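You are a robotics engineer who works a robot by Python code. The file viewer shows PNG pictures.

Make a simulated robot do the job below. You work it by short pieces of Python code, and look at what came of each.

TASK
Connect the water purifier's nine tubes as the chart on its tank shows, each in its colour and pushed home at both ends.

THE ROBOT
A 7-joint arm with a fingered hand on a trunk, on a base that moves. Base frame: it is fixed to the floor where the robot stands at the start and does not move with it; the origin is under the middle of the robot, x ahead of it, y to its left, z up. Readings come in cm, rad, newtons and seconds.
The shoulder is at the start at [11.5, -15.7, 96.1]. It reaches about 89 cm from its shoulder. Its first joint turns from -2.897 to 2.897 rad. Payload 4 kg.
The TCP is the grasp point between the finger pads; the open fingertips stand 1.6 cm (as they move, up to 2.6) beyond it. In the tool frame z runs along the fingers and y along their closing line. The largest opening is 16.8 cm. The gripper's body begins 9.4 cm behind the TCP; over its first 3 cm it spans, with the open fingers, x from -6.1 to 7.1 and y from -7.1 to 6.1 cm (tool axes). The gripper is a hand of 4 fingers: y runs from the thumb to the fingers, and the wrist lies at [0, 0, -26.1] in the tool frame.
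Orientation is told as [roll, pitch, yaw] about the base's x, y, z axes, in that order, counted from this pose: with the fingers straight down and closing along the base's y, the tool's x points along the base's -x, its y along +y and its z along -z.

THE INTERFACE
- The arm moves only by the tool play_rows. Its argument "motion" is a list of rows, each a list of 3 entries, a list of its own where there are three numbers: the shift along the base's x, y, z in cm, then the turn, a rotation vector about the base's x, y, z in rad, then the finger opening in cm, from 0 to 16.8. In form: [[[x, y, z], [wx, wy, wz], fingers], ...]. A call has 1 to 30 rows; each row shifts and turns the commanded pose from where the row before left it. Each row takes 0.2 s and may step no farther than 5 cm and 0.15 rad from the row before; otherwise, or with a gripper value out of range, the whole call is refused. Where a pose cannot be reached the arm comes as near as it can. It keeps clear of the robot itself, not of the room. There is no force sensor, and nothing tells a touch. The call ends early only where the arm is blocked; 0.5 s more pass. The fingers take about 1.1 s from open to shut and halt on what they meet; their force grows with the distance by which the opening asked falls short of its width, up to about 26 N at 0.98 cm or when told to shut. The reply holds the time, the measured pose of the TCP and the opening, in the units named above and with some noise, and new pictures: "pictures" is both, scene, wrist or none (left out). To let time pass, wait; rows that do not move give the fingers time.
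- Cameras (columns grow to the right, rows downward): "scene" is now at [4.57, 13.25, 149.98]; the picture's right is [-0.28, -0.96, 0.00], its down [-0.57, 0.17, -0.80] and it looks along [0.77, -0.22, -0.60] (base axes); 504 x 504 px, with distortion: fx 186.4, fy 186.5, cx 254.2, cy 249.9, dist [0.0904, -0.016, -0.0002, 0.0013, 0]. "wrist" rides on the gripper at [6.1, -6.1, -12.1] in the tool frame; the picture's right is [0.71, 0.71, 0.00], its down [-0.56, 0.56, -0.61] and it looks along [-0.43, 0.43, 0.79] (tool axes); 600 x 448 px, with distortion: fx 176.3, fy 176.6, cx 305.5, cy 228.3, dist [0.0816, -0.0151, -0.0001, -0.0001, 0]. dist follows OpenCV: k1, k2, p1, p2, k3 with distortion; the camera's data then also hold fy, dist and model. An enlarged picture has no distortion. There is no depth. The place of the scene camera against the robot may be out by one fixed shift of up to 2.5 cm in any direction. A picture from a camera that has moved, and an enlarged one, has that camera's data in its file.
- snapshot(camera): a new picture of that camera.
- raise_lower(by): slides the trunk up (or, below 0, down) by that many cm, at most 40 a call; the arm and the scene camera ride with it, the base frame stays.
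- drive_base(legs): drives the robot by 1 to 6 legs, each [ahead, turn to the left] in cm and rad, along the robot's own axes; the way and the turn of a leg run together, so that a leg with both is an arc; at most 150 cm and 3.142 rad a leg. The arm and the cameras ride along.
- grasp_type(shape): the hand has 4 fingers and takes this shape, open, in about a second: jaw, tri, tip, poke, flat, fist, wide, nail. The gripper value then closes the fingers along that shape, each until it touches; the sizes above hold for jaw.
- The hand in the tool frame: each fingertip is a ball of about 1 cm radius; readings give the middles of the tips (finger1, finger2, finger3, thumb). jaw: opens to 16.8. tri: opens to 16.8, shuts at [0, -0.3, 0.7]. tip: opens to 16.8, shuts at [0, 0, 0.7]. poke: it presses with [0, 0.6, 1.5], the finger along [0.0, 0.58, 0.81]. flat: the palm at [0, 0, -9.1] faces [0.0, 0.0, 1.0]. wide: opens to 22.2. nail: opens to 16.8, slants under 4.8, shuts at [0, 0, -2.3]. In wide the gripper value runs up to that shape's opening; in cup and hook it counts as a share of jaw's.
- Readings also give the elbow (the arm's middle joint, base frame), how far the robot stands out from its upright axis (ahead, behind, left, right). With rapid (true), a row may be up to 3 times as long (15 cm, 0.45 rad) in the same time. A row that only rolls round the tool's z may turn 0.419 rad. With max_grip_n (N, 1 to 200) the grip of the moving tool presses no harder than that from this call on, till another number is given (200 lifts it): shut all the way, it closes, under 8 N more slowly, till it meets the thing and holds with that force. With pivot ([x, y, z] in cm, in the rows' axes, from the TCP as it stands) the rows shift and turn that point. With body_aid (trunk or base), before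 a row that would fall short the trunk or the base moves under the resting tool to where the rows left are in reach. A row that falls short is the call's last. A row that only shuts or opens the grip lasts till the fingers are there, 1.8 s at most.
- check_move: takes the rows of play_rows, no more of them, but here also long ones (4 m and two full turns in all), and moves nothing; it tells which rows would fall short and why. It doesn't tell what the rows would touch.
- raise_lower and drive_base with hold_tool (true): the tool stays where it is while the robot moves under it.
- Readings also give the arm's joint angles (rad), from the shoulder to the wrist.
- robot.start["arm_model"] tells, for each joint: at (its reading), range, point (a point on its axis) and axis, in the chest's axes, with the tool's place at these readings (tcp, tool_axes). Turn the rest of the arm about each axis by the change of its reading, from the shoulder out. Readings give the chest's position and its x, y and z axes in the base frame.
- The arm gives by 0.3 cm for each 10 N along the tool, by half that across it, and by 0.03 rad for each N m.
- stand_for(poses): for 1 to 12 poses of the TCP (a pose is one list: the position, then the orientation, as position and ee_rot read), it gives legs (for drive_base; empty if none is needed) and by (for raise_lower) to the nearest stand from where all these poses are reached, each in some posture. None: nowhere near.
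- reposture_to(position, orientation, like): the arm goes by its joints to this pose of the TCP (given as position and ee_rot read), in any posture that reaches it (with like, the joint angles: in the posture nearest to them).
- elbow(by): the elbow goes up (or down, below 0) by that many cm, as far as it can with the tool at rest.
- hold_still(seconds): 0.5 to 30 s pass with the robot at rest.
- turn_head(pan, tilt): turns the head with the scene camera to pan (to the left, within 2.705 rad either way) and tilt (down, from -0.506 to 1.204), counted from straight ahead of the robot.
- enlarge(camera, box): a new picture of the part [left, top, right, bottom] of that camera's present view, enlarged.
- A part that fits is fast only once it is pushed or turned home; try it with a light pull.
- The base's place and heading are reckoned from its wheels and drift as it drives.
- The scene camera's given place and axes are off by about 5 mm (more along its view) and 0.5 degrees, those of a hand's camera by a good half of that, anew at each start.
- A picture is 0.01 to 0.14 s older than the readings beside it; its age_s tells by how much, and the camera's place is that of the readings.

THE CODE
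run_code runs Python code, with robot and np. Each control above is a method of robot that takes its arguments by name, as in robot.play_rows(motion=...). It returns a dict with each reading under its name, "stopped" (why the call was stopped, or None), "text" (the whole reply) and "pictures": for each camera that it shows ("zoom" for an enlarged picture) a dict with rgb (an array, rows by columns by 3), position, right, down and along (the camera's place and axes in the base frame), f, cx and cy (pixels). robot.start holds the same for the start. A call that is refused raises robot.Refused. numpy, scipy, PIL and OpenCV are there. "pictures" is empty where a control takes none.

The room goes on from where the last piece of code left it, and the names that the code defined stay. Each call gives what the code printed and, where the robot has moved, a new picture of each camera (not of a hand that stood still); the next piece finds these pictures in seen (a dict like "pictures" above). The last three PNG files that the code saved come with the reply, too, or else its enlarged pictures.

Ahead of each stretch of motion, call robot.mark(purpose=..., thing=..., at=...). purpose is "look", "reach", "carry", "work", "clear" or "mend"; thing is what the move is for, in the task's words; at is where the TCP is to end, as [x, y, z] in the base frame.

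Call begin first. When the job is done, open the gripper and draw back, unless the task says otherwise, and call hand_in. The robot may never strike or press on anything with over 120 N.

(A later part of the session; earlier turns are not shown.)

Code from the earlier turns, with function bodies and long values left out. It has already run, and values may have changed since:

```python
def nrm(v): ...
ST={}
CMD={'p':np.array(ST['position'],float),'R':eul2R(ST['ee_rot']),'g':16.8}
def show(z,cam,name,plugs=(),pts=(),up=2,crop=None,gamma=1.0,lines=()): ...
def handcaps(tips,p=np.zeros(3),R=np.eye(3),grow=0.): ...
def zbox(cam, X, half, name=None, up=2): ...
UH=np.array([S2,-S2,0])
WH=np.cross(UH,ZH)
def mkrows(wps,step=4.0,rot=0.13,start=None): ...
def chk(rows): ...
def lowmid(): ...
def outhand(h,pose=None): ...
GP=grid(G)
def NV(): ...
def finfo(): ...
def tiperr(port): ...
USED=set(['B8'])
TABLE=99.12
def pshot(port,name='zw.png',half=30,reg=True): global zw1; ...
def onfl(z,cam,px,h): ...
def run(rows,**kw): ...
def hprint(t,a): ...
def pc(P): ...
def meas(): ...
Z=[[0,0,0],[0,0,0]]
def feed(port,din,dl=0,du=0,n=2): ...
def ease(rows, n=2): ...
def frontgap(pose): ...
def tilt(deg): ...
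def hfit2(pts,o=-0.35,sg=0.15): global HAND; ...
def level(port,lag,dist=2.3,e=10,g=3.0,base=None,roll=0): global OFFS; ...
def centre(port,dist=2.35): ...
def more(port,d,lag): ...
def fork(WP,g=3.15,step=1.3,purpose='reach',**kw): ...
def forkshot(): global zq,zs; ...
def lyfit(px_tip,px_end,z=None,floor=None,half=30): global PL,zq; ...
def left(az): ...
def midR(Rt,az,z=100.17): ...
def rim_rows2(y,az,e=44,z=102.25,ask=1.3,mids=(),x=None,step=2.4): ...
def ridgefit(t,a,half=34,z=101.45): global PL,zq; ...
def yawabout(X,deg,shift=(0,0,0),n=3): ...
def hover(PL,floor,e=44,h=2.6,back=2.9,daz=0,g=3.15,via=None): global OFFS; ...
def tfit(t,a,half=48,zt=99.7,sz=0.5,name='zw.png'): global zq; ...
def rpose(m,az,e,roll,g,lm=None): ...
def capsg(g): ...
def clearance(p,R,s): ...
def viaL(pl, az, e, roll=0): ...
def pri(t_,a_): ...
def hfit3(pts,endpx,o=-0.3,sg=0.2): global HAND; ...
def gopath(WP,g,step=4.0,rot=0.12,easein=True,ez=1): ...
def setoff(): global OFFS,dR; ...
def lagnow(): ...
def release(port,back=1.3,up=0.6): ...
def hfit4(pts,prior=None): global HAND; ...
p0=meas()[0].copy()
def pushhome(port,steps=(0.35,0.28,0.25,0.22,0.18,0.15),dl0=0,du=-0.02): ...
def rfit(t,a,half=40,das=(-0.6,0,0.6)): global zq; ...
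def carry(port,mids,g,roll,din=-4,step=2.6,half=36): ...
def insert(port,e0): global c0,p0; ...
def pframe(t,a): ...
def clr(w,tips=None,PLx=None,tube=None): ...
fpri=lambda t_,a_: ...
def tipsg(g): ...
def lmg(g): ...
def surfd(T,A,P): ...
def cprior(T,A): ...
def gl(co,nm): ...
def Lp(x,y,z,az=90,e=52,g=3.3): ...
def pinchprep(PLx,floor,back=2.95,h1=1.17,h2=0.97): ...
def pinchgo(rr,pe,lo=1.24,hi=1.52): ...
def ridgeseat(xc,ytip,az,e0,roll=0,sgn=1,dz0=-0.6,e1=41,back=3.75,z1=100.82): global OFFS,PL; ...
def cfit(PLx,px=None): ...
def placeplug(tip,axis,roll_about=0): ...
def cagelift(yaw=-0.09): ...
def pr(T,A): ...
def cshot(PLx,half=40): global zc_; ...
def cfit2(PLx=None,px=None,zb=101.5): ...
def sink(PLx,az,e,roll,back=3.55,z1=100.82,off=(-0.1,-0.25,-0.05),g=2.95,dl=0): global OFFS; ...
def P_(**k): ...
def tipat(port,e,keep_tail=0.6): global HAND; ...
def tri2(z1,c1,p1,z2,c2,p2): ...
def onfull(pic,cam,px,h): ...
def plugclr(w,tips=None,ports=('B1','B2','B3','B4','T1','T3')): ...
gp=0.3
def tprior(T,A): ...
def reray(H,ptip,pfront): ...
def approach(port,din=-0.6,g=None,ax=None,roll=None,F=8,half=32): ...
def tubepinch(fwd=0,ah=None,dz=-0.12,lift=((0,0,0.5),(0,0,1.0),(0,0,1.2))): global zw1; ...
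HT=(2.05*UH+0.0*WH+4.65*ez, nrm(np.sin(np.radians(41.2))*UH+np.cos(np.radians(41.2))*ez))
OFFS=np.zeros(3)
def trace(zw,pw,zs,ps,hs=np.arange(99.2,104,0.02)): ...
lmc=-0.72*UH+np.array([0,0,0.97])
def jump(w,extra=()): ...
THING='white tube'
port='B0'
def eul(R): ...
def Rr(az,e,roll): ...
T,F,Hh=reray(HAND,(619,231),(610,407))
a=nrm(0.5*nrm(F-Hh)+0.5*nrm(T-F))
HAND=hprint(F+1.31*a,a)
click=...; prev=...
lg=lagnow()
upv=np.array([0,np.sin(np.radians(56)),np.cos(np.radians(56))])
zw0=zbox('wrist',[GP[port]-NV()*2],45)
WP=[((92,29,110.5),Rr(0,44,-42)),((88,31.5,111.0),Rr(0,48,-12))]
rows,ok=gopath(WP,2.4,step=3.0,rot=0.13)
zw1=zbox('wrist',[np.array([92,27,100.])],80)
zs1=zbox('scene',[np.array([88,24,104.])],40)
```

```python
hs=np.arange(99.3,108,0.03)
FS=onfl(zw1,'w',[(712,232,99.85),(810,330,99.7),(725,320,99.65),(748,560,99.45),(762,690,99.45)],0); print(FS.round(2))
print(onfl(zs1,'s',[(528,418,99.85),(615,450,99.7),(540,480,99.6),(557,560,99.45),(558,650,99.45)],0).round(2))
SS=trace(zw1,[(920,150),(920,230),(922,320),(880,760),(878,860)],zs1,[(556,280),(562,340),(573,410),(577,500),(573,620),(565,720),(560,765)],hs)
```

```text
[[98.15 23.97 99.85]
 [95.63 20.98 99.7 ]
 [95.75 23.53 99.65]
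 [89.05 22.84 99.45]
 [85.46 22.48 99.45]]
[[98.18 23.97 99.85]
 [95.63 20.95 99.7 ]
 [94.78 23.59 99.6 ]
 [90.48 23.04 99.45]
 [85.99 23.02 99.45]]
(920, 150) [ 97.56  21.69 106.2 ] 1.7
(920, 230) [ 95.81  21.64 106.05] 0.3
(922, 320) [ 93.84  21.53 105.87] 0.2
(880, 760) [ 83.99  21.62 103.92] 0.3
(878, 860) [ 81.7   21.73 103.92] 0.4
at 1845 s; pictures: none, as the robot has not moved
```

```python
SSx=np.array([[97.56,21.69,106.2],[95.8,21.64,106.05],[93.84,21.53,105.87],[84,21.6,104.6],[81,21.7,103.9]])
s=0.72; tipsC=[[1.02,0,0.95],[0,1.02,0.95],[-1.02,0,0.95],[0,-1.02,0.95]]
def clr2(w,tips,tube):
    C=handcaps(tips,w[0]+OFFS,w[1],0.0); Q=np.concatenate([np.linspace(tube[i],tube[i+1],12) for i in range(len(tube)-1)]); out=[]
    for i0 in (0,4,8,12):
        P=[];Rr_=[]
        for k,c in enumerate(C[i0:i0+3]):
            for s in np.linspace(0,1,7): P.append(c[0]+s*(c[1]-c[0])); Rr_.append(0.93 if k==0 and s<0.3 else c[2])
        P=np.array(P);Rr_=np.array(Rr_); near=(np.linalg.norm(P[:,None]-Q[None],axis=2)-Rr_[:,None]-0.3).min()
        hi=P[:,2]>102.8
        out.append((round(near,1), round((P[hi,1]-Rr_[hi]).min(),1) if hi.any() else 0, round((P[7:,2]-Rr_[7:]-TABLE).min(),1)))
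    return out
for az,e,ro in [(0,48,0),(0,48,-15),(0,55,-20),(0,40,-12),(-25,48,0),(-25,48,-12),(-45,48,0),(-45,45,-10),(-65,45,0),(-80,45,0)]:
    w=rpose((92.5,23.25,100.4),az,e,ro,gp,lmc); print(az,e,ro,clr2(w,tipsC,SSx))
w=rpose((92.5,23.25,100.4),0,48,0,gp,lmc)
for c in handcaps(tipsC,w[0],w[1],0.0)[:8]: print(np.round(c[0]-[92.5,23.25,100.4],1),np.round(c[1]-[92.5,23.25,100.4],1),c[2])
```

```text
0 48 0 [(np.float64(-0.1), np.float64(17.9), np.float64(2.9)), (np.float64(1.8), 0, np.float64(0.8)), (np.float64(4.2), 0, np.float64(0.8)), (np.float64(2.9), np.float64(23.7), np.float64(2.9))]
0 48 -15 [(np.float64(-0.9), np.float64(19.9), np.float64(3.2)), (np.float64(0.7), np.float64(18.5), np.float64(1.2)), (np.float64(4.6), 0, np.float64(0.4)), (np.float64(3.7), np.float64(25.0), np.float64(2.4))]
0 55 -20 [(np.float64(-0.3), np.float64(20.5), np.float64(3.1)), (np.float64(-0.3), np.float64(19.0), np.float64(1.5)), (np.float64(4.6), 0, np.float64(0.4)), (np.float64(4.0), np.float64(25.9), np.float64(2.1))]
0 40 -12 [(np.float64(-1.1), np.float64(19.4), np.float64(3.2)), (np.float64(1.7), 0, np.float64(0.9)), (np.float64(4.6), 0, np.float64(0.0)), (np.float64(3.5), np.float64(24.9), np.float64(2.6))]
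-25 48 0 [(np.float64(-0.1), np.float64(18.3), np.float64(2.9)), (np.float64(0.9), 0, np.float64(0.8)), (np.float64(4.4), 0, np.float64(0.8)), (np.float64(2.7), np.float64(23.2), np.float64(2.9))]
-25 48 -12 [(np.float64(-1.1), np.float64(19.7), np.float64(3.1)), (np.float64(0.4), np.float64(21.2), np.float64(1.1)), (np.float64(4.6), 0, np.float64(0.5)), (np.float64(3.3), np.float64(24.4), np.float64(2.5))]
-45 48 0 [(np.float64(-0.5), np.float64(19.1), np.float64(2.9)), (np.float64(2.3), 0, np.float64(0.8)), (np.float64(4.5), 0, np.float64(0.8)), (np.float64(2.1), np.float64(22.7), np.float64(2.9))]
-45 45 -10 [(np.float64(-0.9), np.float64(20.3), np.float64(3.1)), (np.float64(2.4), 0, np.float64(1.0)), (np.float64(4.6), 0, np.float64(0.5)), (np.float64(2.8), np.float64(23.8), np.float64(2.6))]
-65 45 0 [(np.float64(-0.7), np.float64(20.6), np.float64(2.9)), (np.float64(3.8), 0, np.float64(0.7)), (np.float64(4.5), 0, np.float64(0.7)), (np.float64(1.6), np.float64(22.2), np.float64(2.9))]
-80 45 0 [(np.float64(0.0), np.float64(21.3), np.float64(2.9)), (np.float64(4.0), 0, np.float64(0.7)), (np.float64(4.4), 0, np.float64(0.7)), (np.float64(1.0), np.float64(21.8), np.float64(2.9))]
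[ 1.2 -0.7  0.9] [ 0.9 -1.5  2.4] 1.08
[ 0.9 -1.5  2.4] [-0.  -3.9  7. ] 0.92
[-0.  -3.9  7. ] [-0.  -3.9  7. ] 1.4
[-0.  -3.9  7. ] [-4.3 -3.2 10.6] 1.2
[ 0.1 -0.7 -0.1] [-1.4 -1.5  0.3] 1.08
[-1.4 -1.5  0.3] [-5.9 -3.9  1.7] 0.92
[-5.9 -3.9  1.7] [-5.9 -3.9  1.7] 1.4
[-5.9 -3.9  1.7] [-9.1 -3.2  6.4] 1.2
at 1845 s; pictures: none, as the robot has not moved
```

```python
WP=[rpose((90.5,30.5,105.5),-5,50,-14,gp,lmc)[:2],rpose((92.3,28,101.8),-8,51,-15,gp,lmc)[:2],rpose((92.5,25.8,101.2),-8,51,-15,gp,lmc)[:2],rpose((92.5,23.6,101.1),-8,51,-15,gp,lmc)[:2]]
rows,ok=gopath(WP,0.4,step=1.8,rot=0.1)
if ok:
    robot.mark(purpose='reach',thing=THING,at=WP[-1][0].tolist()); run(rows,max_grip_n=8); finfo(); print(lowmid())
zw1=zbox('wrist',[lowmid()+[1,0,-1]],75); show(zw1,'w','zw.png',pts=[lowmid()*[1,1,0]+[0,0,99.45]],gamma=0.7,lines=[FS[[0,2,3,4]]])
zs1=zbox('scene',[np.array([90,22,103.])],32); show(zs1,'s','zs.png',gamma=0.7,lines=[FS[[0,2,3,4]],SSx])
```

```text
12 rows: every row is in reach
t 1847.4 stop None cmd [ 92.6   23.94 102.14] read-cmd [0.04 0.04 0.11] g 0.39 q [-1.38  0.99  0.84  1.    0.67  0.66  2.21]
   err [ 0.08  0.15 -0.02] [ 0.01 -0.    0.  ]
g 0.39 tips(u,w,z): cam side [ 0.9  -0.9   0.67] [0.82 0.86 0.66] far side [-0.98 -0.89  0.72] [-0.91  0.94  0.67] z world [102.4  101.22 100.83 101.91]
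[ 92.35  23.87 101.02]
at 1847 s; pictures: scene, wrist, zw.png, zs.png
```

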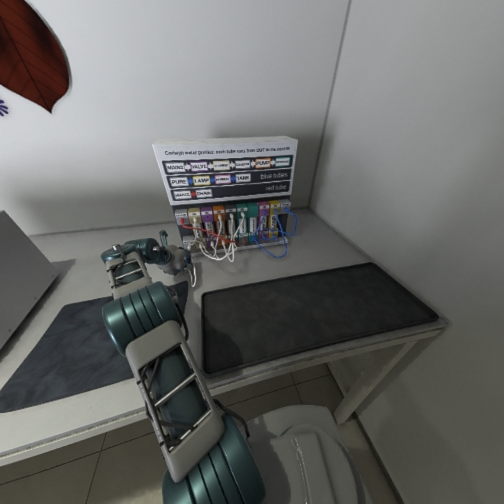

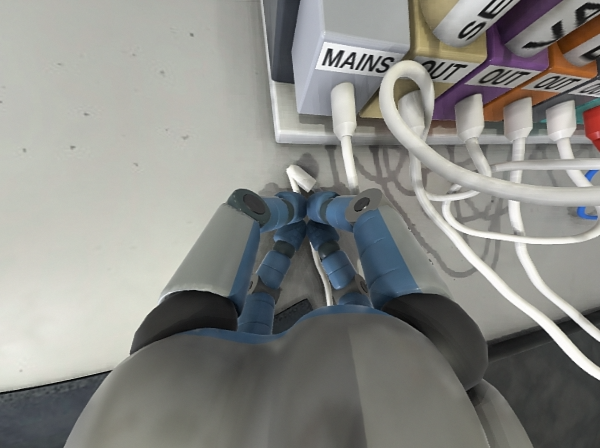

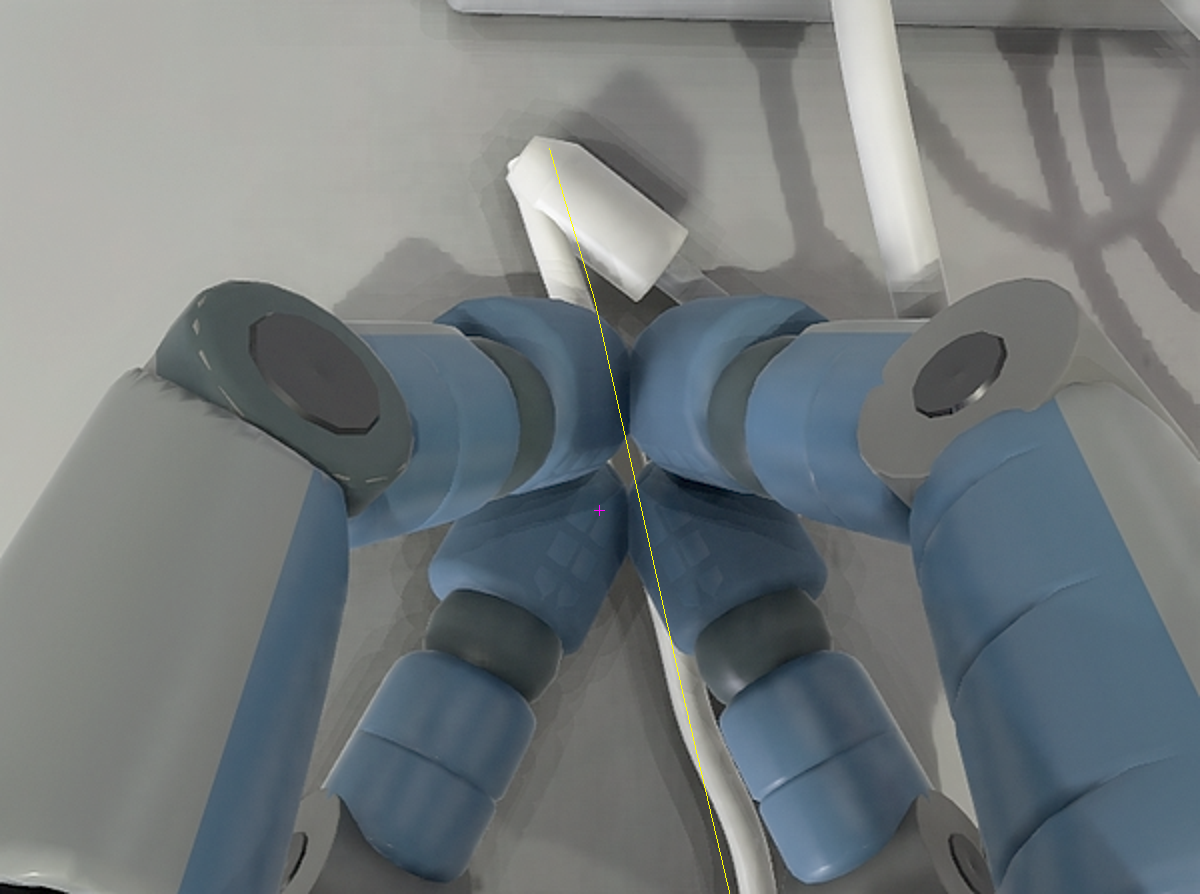

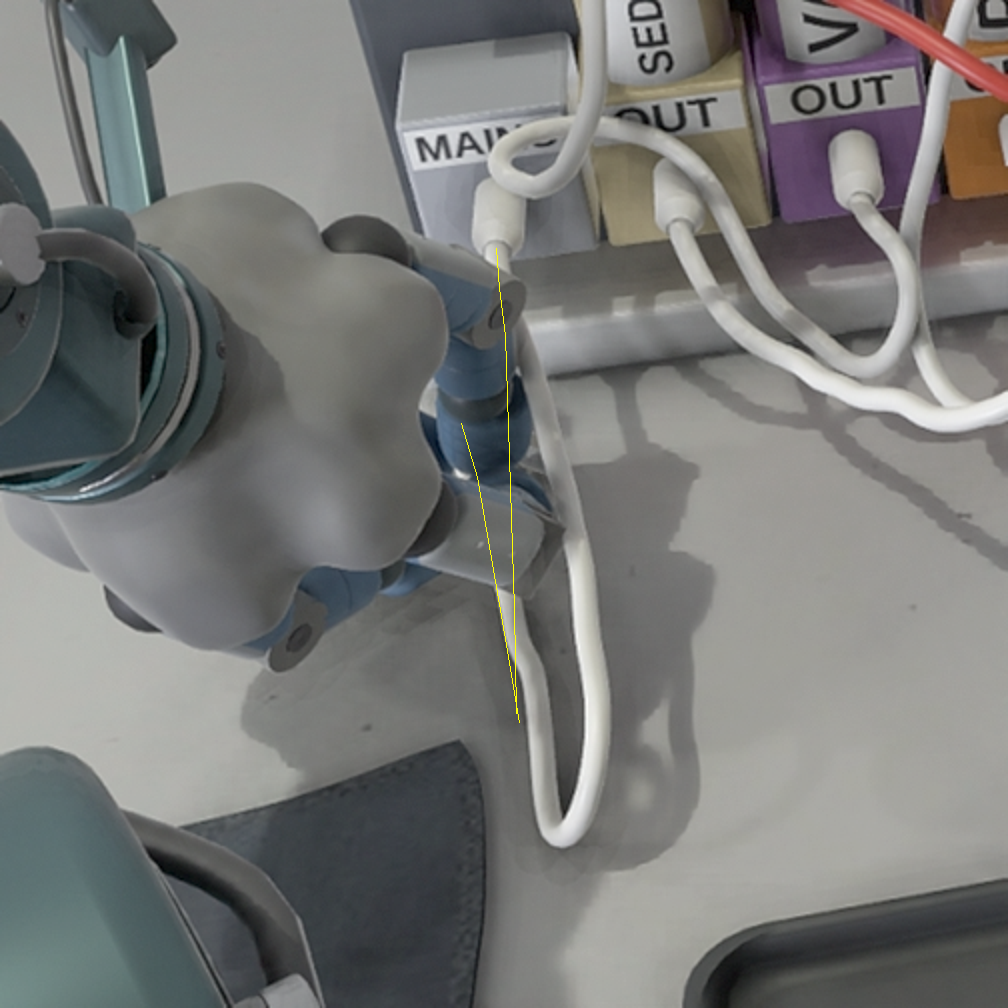

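```python
lmn=(np.array(ST['fingertips'][1])+np.array(ST['fingertips'][2]))/2
m=lowmid(); 
WPs=[rpose(p_,az,e,ro,0.4,lmn) for p_,az,e,ro in [((92.35,23.2,100.9),-7,51,-14),((92.35,23.1,100.32),-6,51,-13),((92.3,23.6,100.25),-4,51,-9),((92.2,24.8,100.22),0,50,-5),((92.0,26.6,100.22),6,50,-1),((91.7,28.6,100.22),12,50,0),((91.3,30.4,100.22),18,50,0)]]
rows=mkrows(WPs,step=1.0,rot=0.08)
for r_ in rows: r_[2]=0.4
if 'every row' in chk(rows)['text']:
    robot.mark(purpose='work',thing=THING,at=WPs[-1][0].tolist()); run(rows,max_grip_n=8); finfo(); print(lowmid())
zw1=zbox('wrist',[lowmid()+[1,0,-1]],75); show(zw1,'w','zw.png',pts=[lowmid()*[1,1,0]+[0,0,99.45]],gamma=0.7)
zs1=zbox('scene',[np.array([90,26,103.])],32); show(zs1,'s','zs.png',gamma=0.7)
```

```text
12 rows: every row is in reach
t 1850.2 stop None cmd [ 91.67  30.49 101.24] read-cmd [0.01 0.04 0.3 ] g 0.36 q [-1.48  1.33  0.71  1.21 -0.11  0.53  2.3 ]
   err [0.02 0.05 0.09] [-0.  0.  0.]
g 0.36 tips(u,w,z): cam side [ 0.9  -0.9   0.67] [0.82 0.86 0.66] far side [-0.84 -0.8   0.64] [-0.91  0.94  0.67] z world [101.39 100.3  100.23 101.35]
[ 91.43  30.52 100.27]
at 1850 s; pictures: scene, wrist, zw.png, zs.png
```

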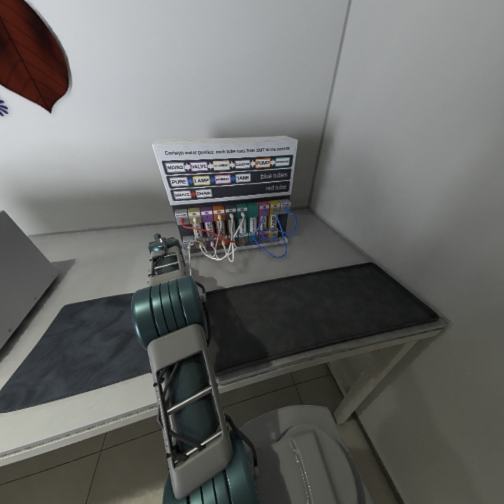

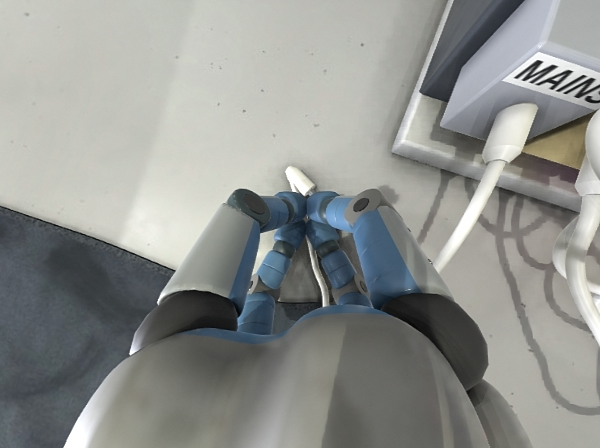

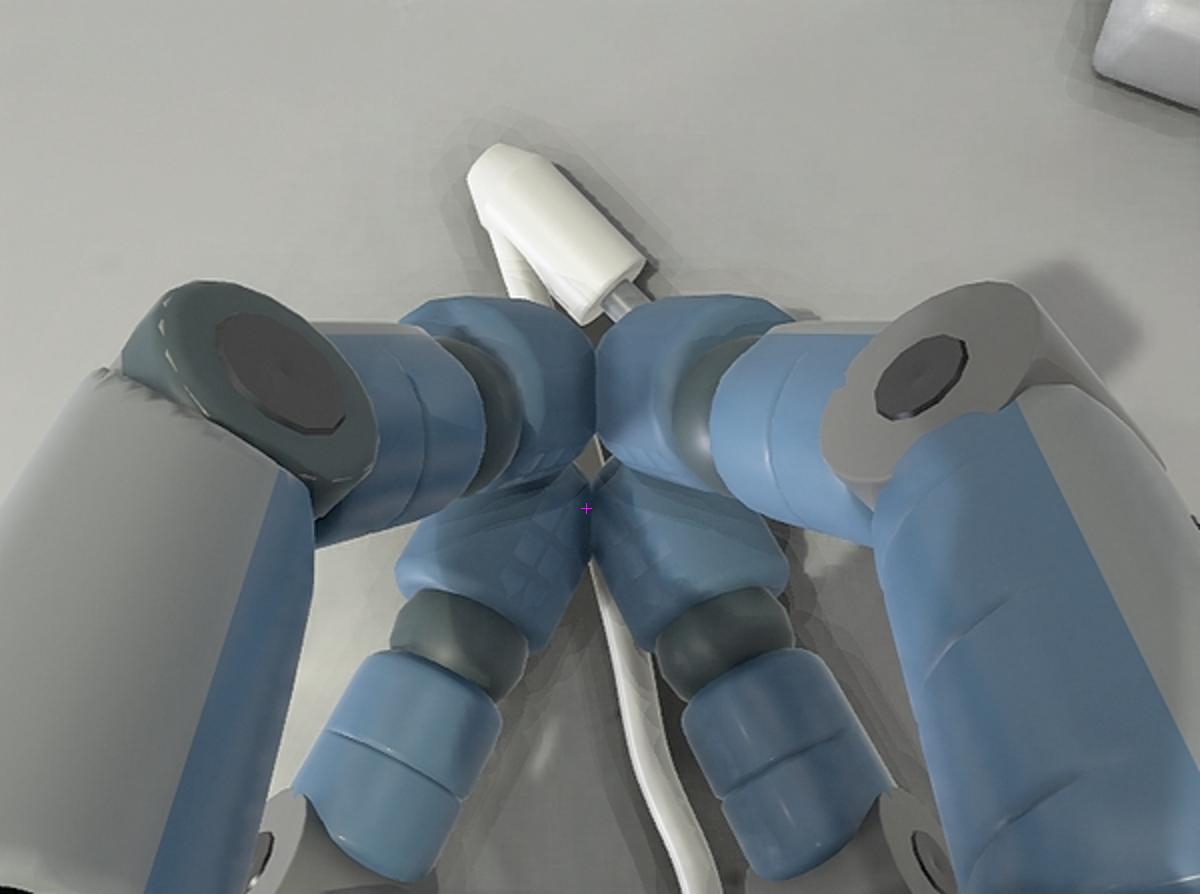

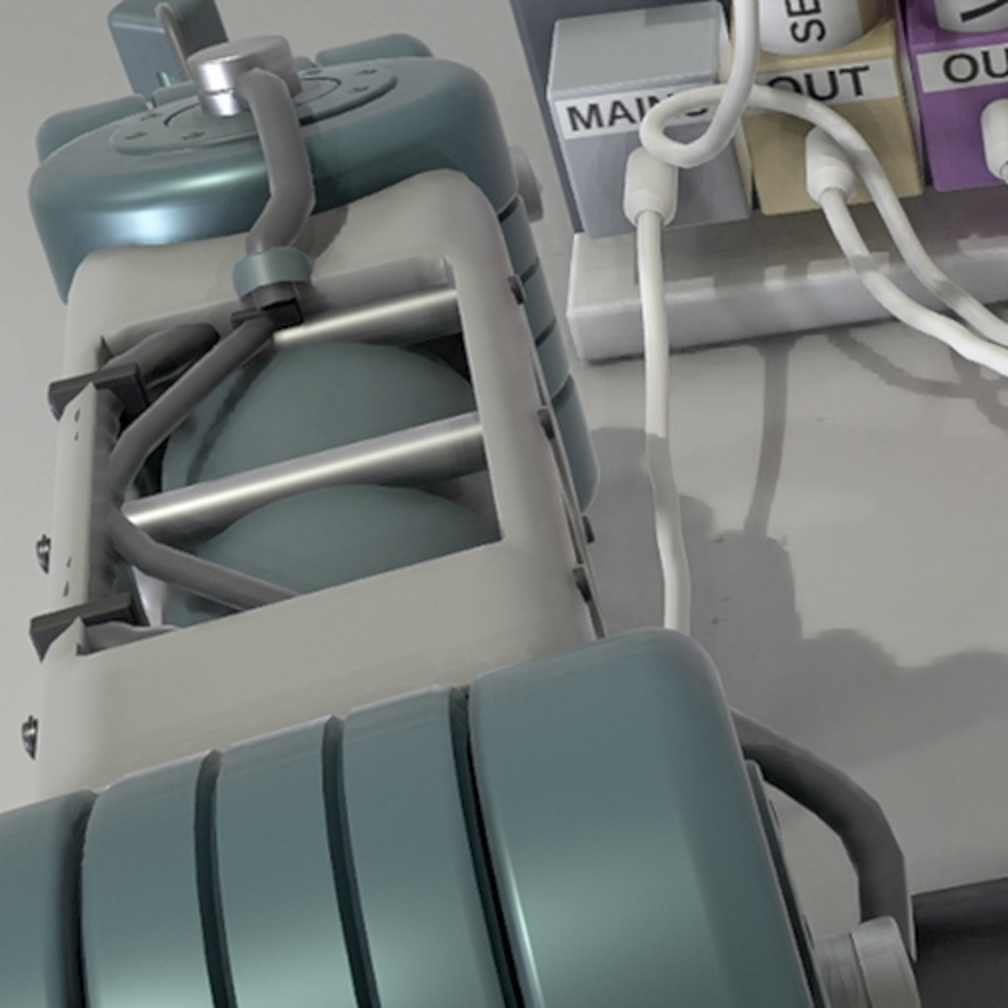

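```python
X=onfl(zw1,'w',[(490,175,99.85),(625,300,99.8),(525,290,99.65),(615,620,99.45),(650,780,99.45)],0); print(X.round(2))
hd=nrm((X[0]-X[3])*[1,1,0]); azt=np.degrees(np.arctan2(hd[1],hd[0])); print(azt)
m0=np.array([*lowmid()[:2],100.1]); lf=np.array([-hd[1],hd[0],0]); m0=m0+lf*((X[3]-m0)@lf)+lf*0.15
WPs=[rpose(m0-hd*0.3+[0,0,0.05],azt-7,50,0,2.1),rpose(m0+hd*0.8+lf*0.1,azt-2,50,0,2.1),rpose(m0+hd*2.2+lf*0.2,azt+2,50,0,2.1),rpose(m0+hd*3.6+lf*0.4,azt+4,50,0,2.1),rpose(m0+hd*4.8+lf*0.7,azt+6,50,0,2.1)]
rows=mkrows(WPs,step=1.0,rot=0.13)
for r_ in rows: r_[2]=2.1
if 'every row' in chk(rows)['text']:
    robot.mark(purpose='work',thing=THING,at=WPs[-1][0].tolist()); run(rows[:1]+[Z+[2.1]]+rows[1:],max_grip_n=8); finfo(); print(lowmid())
zw1=zbox('wrist',[lowmid()+hd*1.5],70); show(zw1,'w','zw.png',pts=[lowmid()*[1,1,0]+[0,0,99.45]],gamma=0.7)
```

```text
[[95.82 33.53 99.85]
 [94.64 30.96 99.8 ]
 [94.34 32.49 99.65]
 [89.92 29.56 99.45]
 [87.75 28.28 99.45]]
33.93412396809546
10 rows: every row is in reach
t 1852.9 stop None cmd [ 95.53  34.4  101.43] read-cmd [-0.04 -0.    0.16] g 1.95 q [-1.18  1.09  0.84  0.98 -0.48  0.66  2.18]
   err [-0.04  0.09  0.14] [0. 0. 0.]
g 1.95 tips(u,w,z): cam side [ 1.39 -1.46  0.63] [1.34 1.44 0.72] far side [-1.37 -1.47  0.72] [-1.41  1.44  0.71] z world [101.98 100.14 100.13 101.88]
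[ 95.05  34.05 100.13]
at 1853 s; pictures: scene, wrist, zw.png
```

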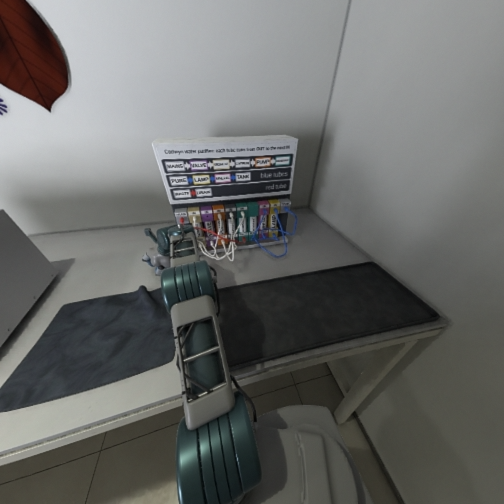

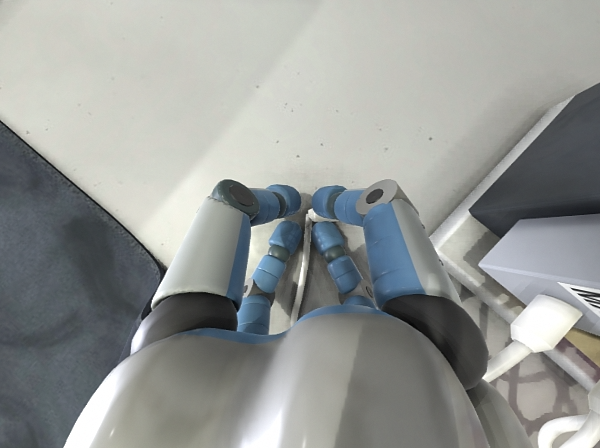

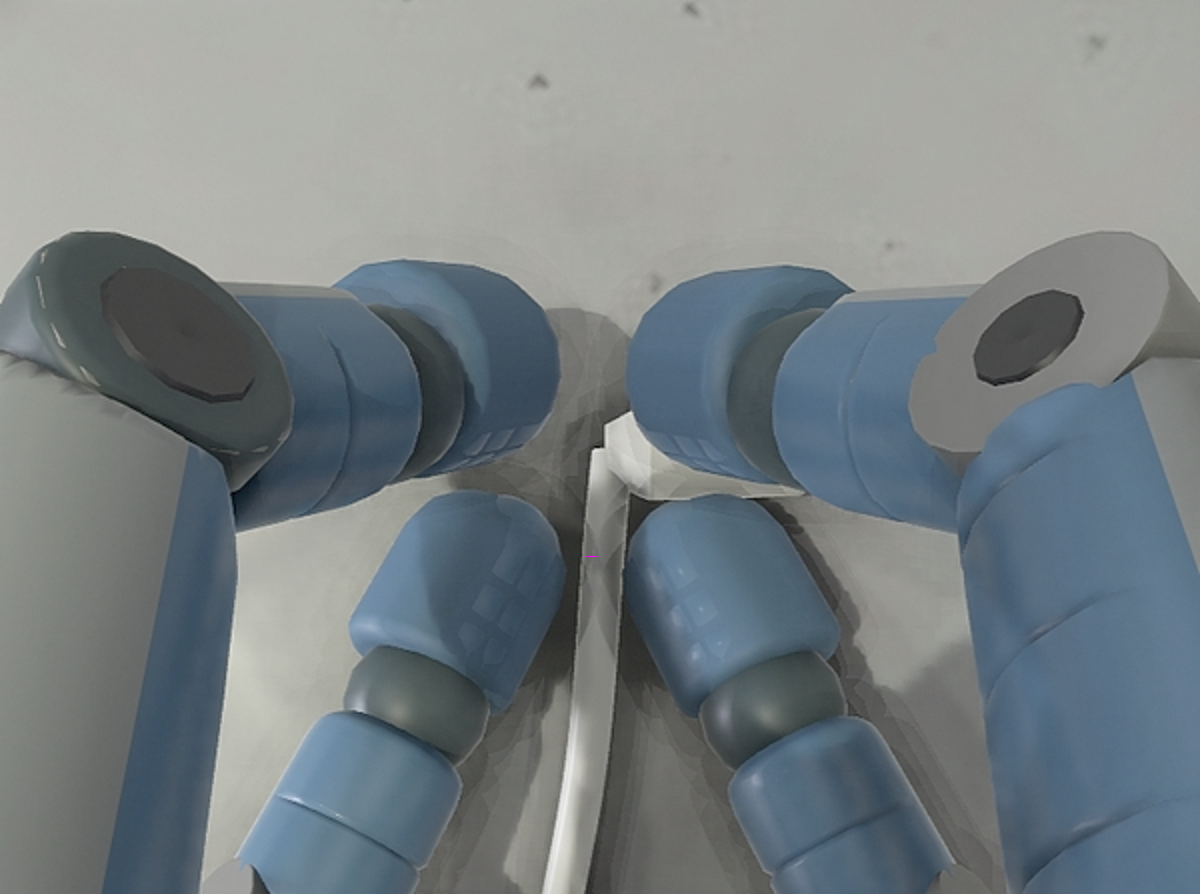

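```python
zs1=zbox('scene',[np.array([82,36,100.])],40); show(zs1,'s','zs.png',gamma=0.55)
zw2=robot.enlarge(camera='wrist',box=[0,110,450,448])['pictures']['zoom']; show(zw2,'w','zw.png',gamma=0.55)
```

```text
at 1853 s; pictures: zs.png, zw.png
```

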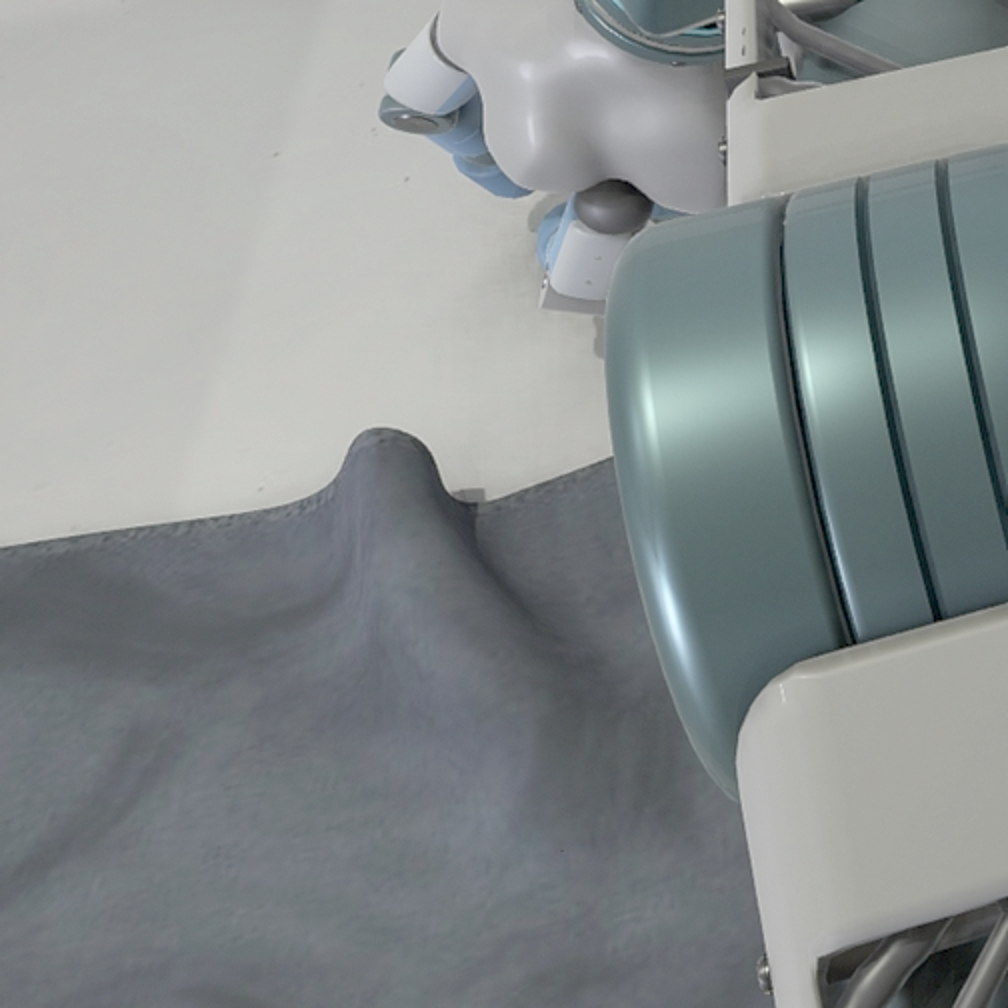

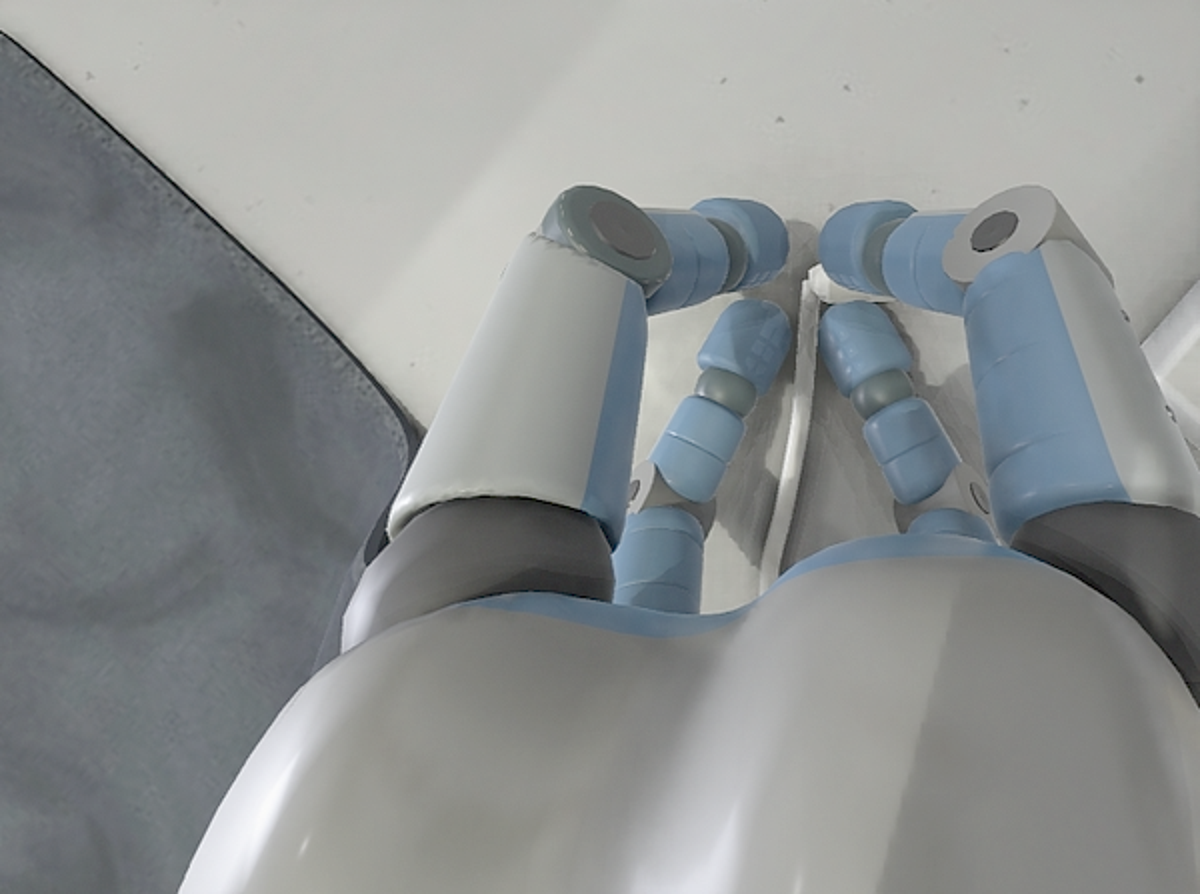

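```python
ah=np.array([np.cos(np.radians(39)),np.sin(np.radians(39)),0]); lf=np.array([-ah[1],ah[0],0])
robot.mark(purpose='reach',thing=THING,at=CMD['p'].tolist())
run([[(ah*0.25-lf*0.1+[0,0,-0.15]).tolist(),[0,0,0],2.1],[[0,0,-0.25],[0,0,0],gp],Z+[gp]],max_grip_n=8,quiet=True); finfo(); print(lowmid())
zw0=zbox('wrist',[lowmid()+meas()[1]@(1.4*UH+1.6*np.array([0,0,1.]))],55); show(zw0,'w','zw0.png',[outhand(HT)],gamma=0.6)
f=np.array(ST['fingertips']); wl=(abs(f[1]@WH)+abs(f[2]@WH))/2
if wl>0.9:
    robot.mark(purpose='carry',thing=THING,at=(CMD['p']+[0,0,5]).tolist())
    run([[list(d),[0,0,r_],gp] for d,r_ in (((0,0,0.6),0),((0.1,-0.2,1.3),-0.06),((0.2,-0.4,1.6),-0.1),((0.2,-0.4,1.4),-0.1))],max_grip_n=8,quiet=True); finfo()
zw1=zbox('wrist',[lowmid()+meas()[1]@(1.4*UH+1.6*np.array([0,0,1.]))],55); show(zw1,'w','zw.png',[outhand(HT)],gamma=0.6)
```

```text
g 0.0 tips(u,w,z): cam side [ 0.89 -0.89  0.84] [0.72 0.69 0.76] far side [-1.02 -1.06  0.82] [-1.05  0.99  0.81] z world [101.28 100.07 100.05 101.23]
[ 95.58  34.36 100.06]
g 0.0 tips(u,w,z): cam side [ 0.81 -0.83  0.78] [0.49 0.41 0.76] far side [-0.81 -0.93  0.85] [-0.91  0.95  0.84] z world [105.95 104.86 104.82 105.77]
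at 1856 s; pictures: scene, wrist, zw0.png, zw.png
```

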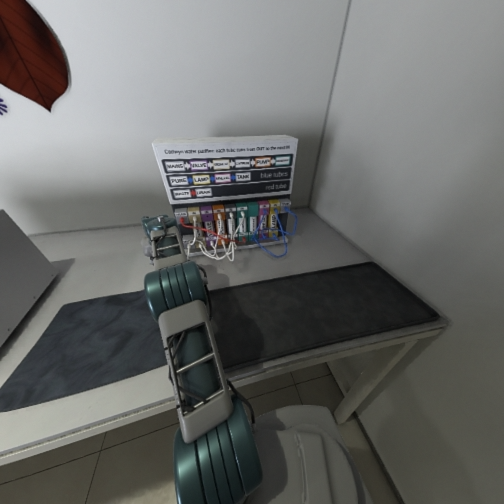

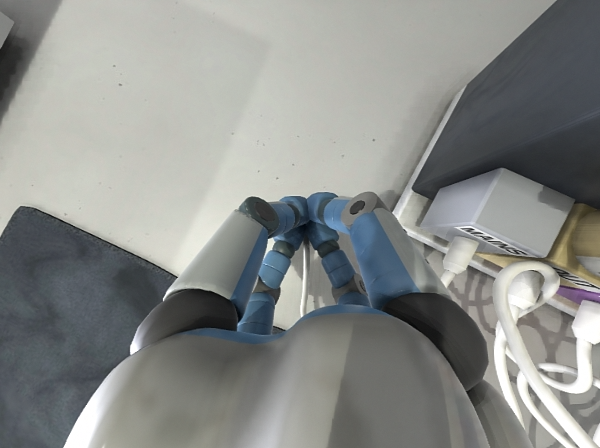

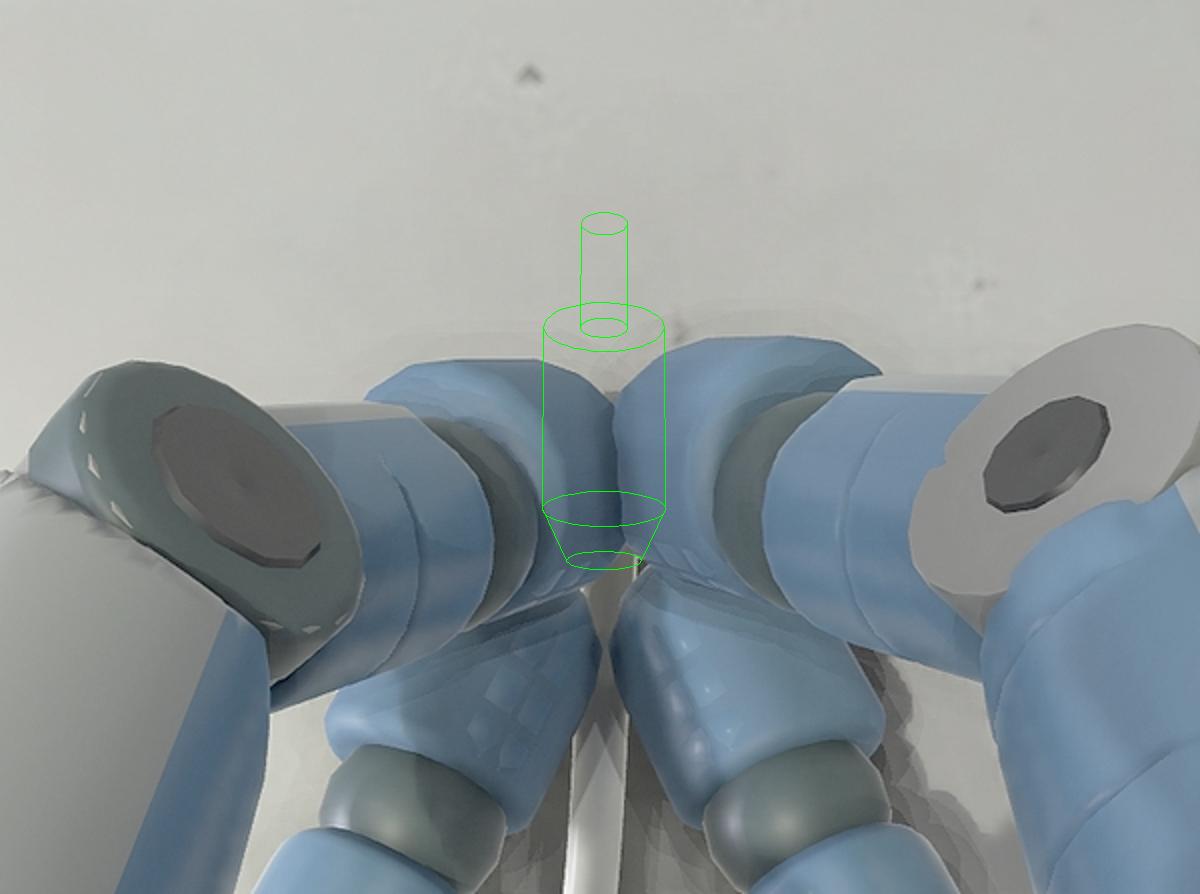

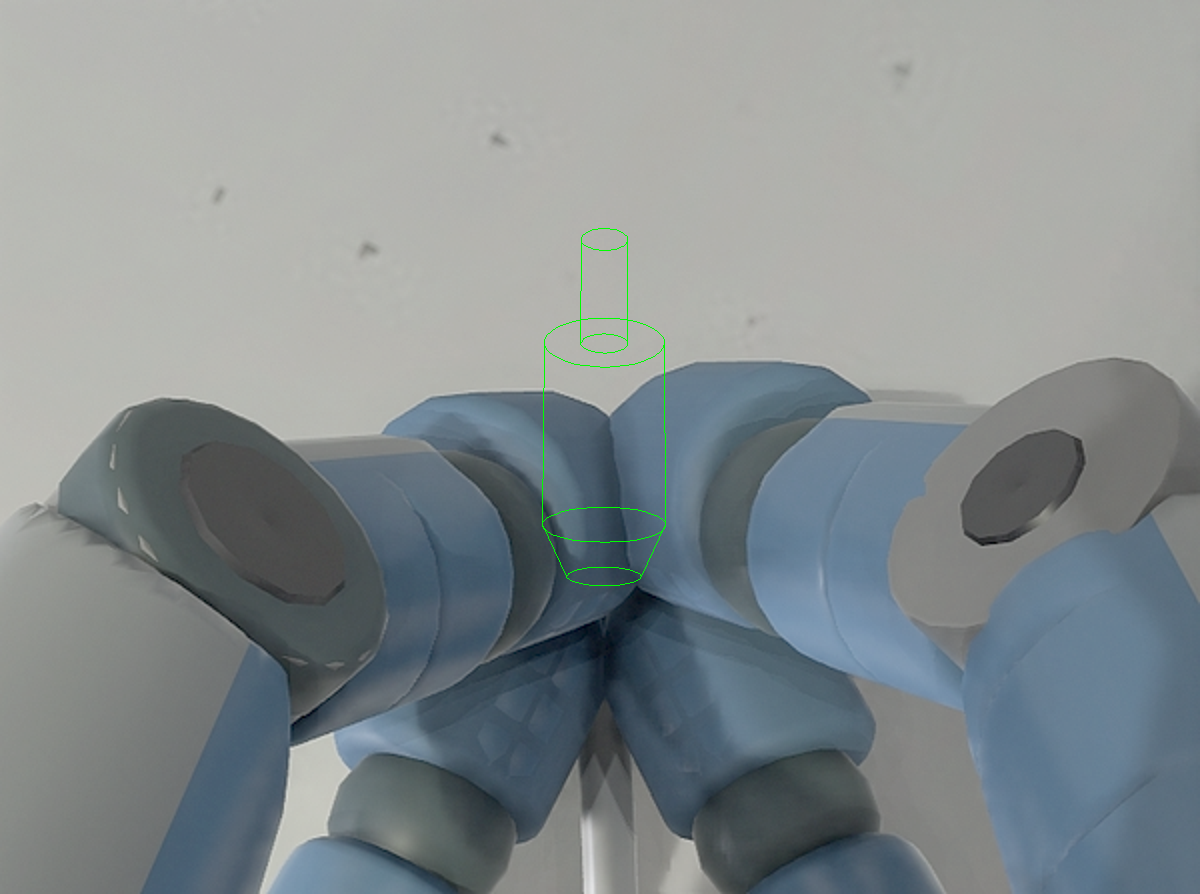

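```python
zs1=zbox('scene',[lowmid()+[0,0,-2]],18); show(zs1,'s','zs.png',gamma=0.6,pts=[lowmid()])
zw2=zbox('wrist',[lowmid()+[1,-3,-2]],60); show(zw2,'w','zw.png',gamma=0.5,pts=[lowmid()])
```

```text
at 1859 s; pictures: zs.png, zw.png
```

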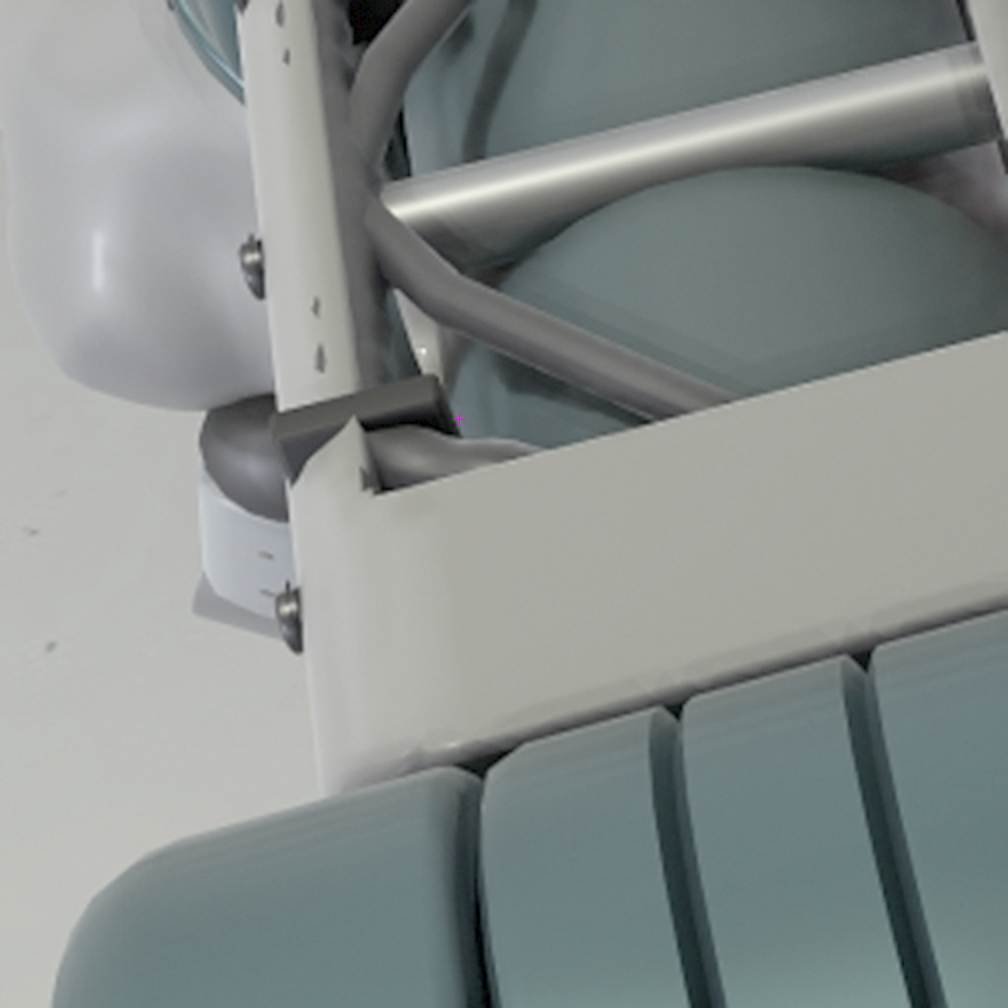

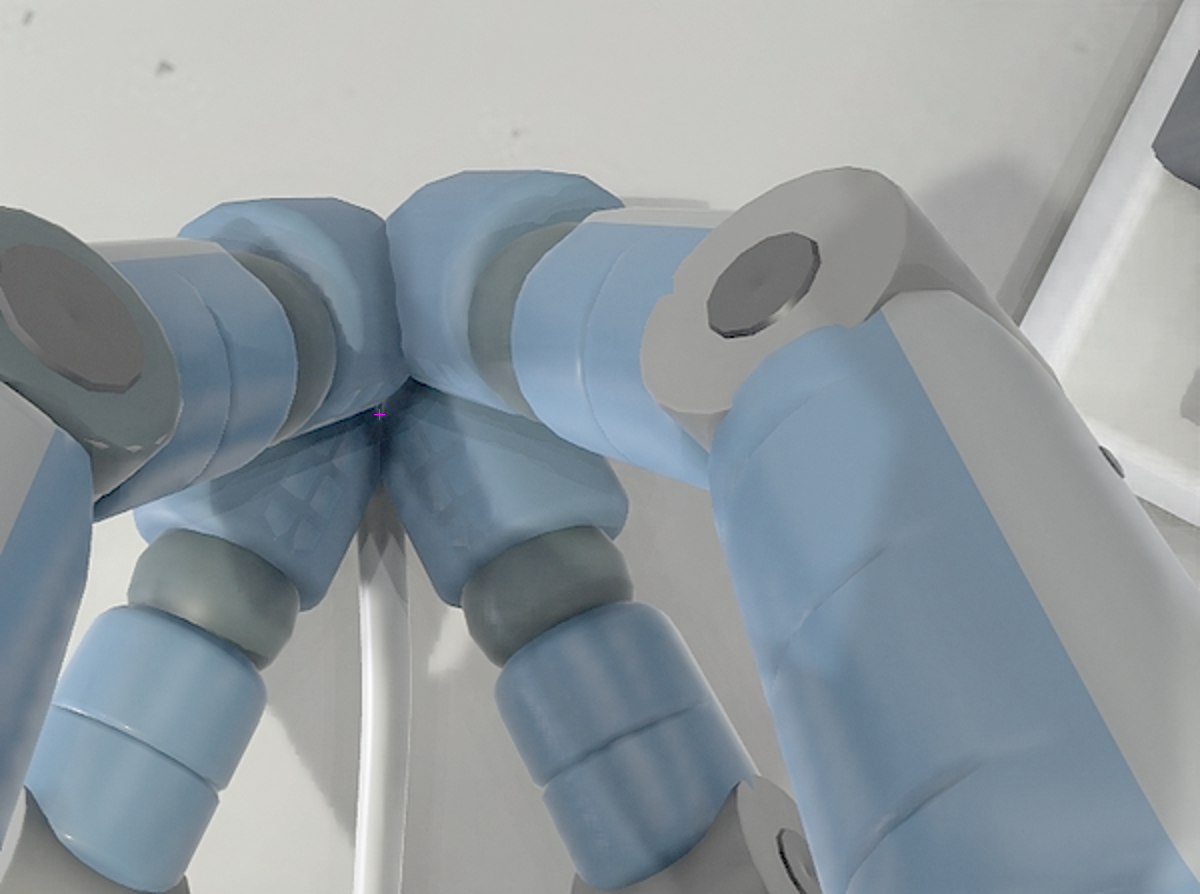

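```python
f=np.array(ST['fingertips']); lmn=(f[1]+f[2])/2
E=np.array([92.8,31.3,100.15]); dv=nrm(np.array([0.7,0.71,0]))
WP=[rpose(m,25,e_,ro,gp,lmn)[:2] for m,e_,ro in [(E+dv*5.2+[0,0,4.7],52,14),(E+dv*4.2+[0,0,3.6],52,18),(E+dv*2.8+[0,0,2.5],51,15),(E+dv*1.3+[0,0,1.3],50,8),(E+[0,0,0.12],49,0)]]
rows,ok=gopath(WP,gp,step=1.6,rot=0.1)
if ok:
    robot.mark(purpose='work',thing=THING,at=WP[-1][0].tolist())
    run(rows,max_grip_n=8); finfo(); print(lowmid())
zw1=zbox('wrist',[lowmid()+meas()[1]@(1.4*UH+1.6*np.array([0,0,1.]))],55); show(zw1,'w','zw.png',[outhand(HT)],gamma=0.6)
```

```text
11 rows: every row is in reach
t 1864.4 stop None cmd [ 92.99  31.36 101.35] read-cmd [0.05 0.02 0.2 ] g 0.0 q [-1.39  1.28  0.72  1.19 -0.24  0.53  2.24]
   err [0.   0.01 0.16] [0. 0. 0.]
g 0.0 tips(u,w,z): cam side [ 0.81 -0.83  0.78] [0.49 0.41 0.76] far side [-0.81 -0.93  0.85] [-0.91  0.95  0.84] z world [101.45 100.34 100.28 101.26]
[ 92.9   31.31 100.31]
at 1865 s; pictures: scene, wrist, zw.png
```

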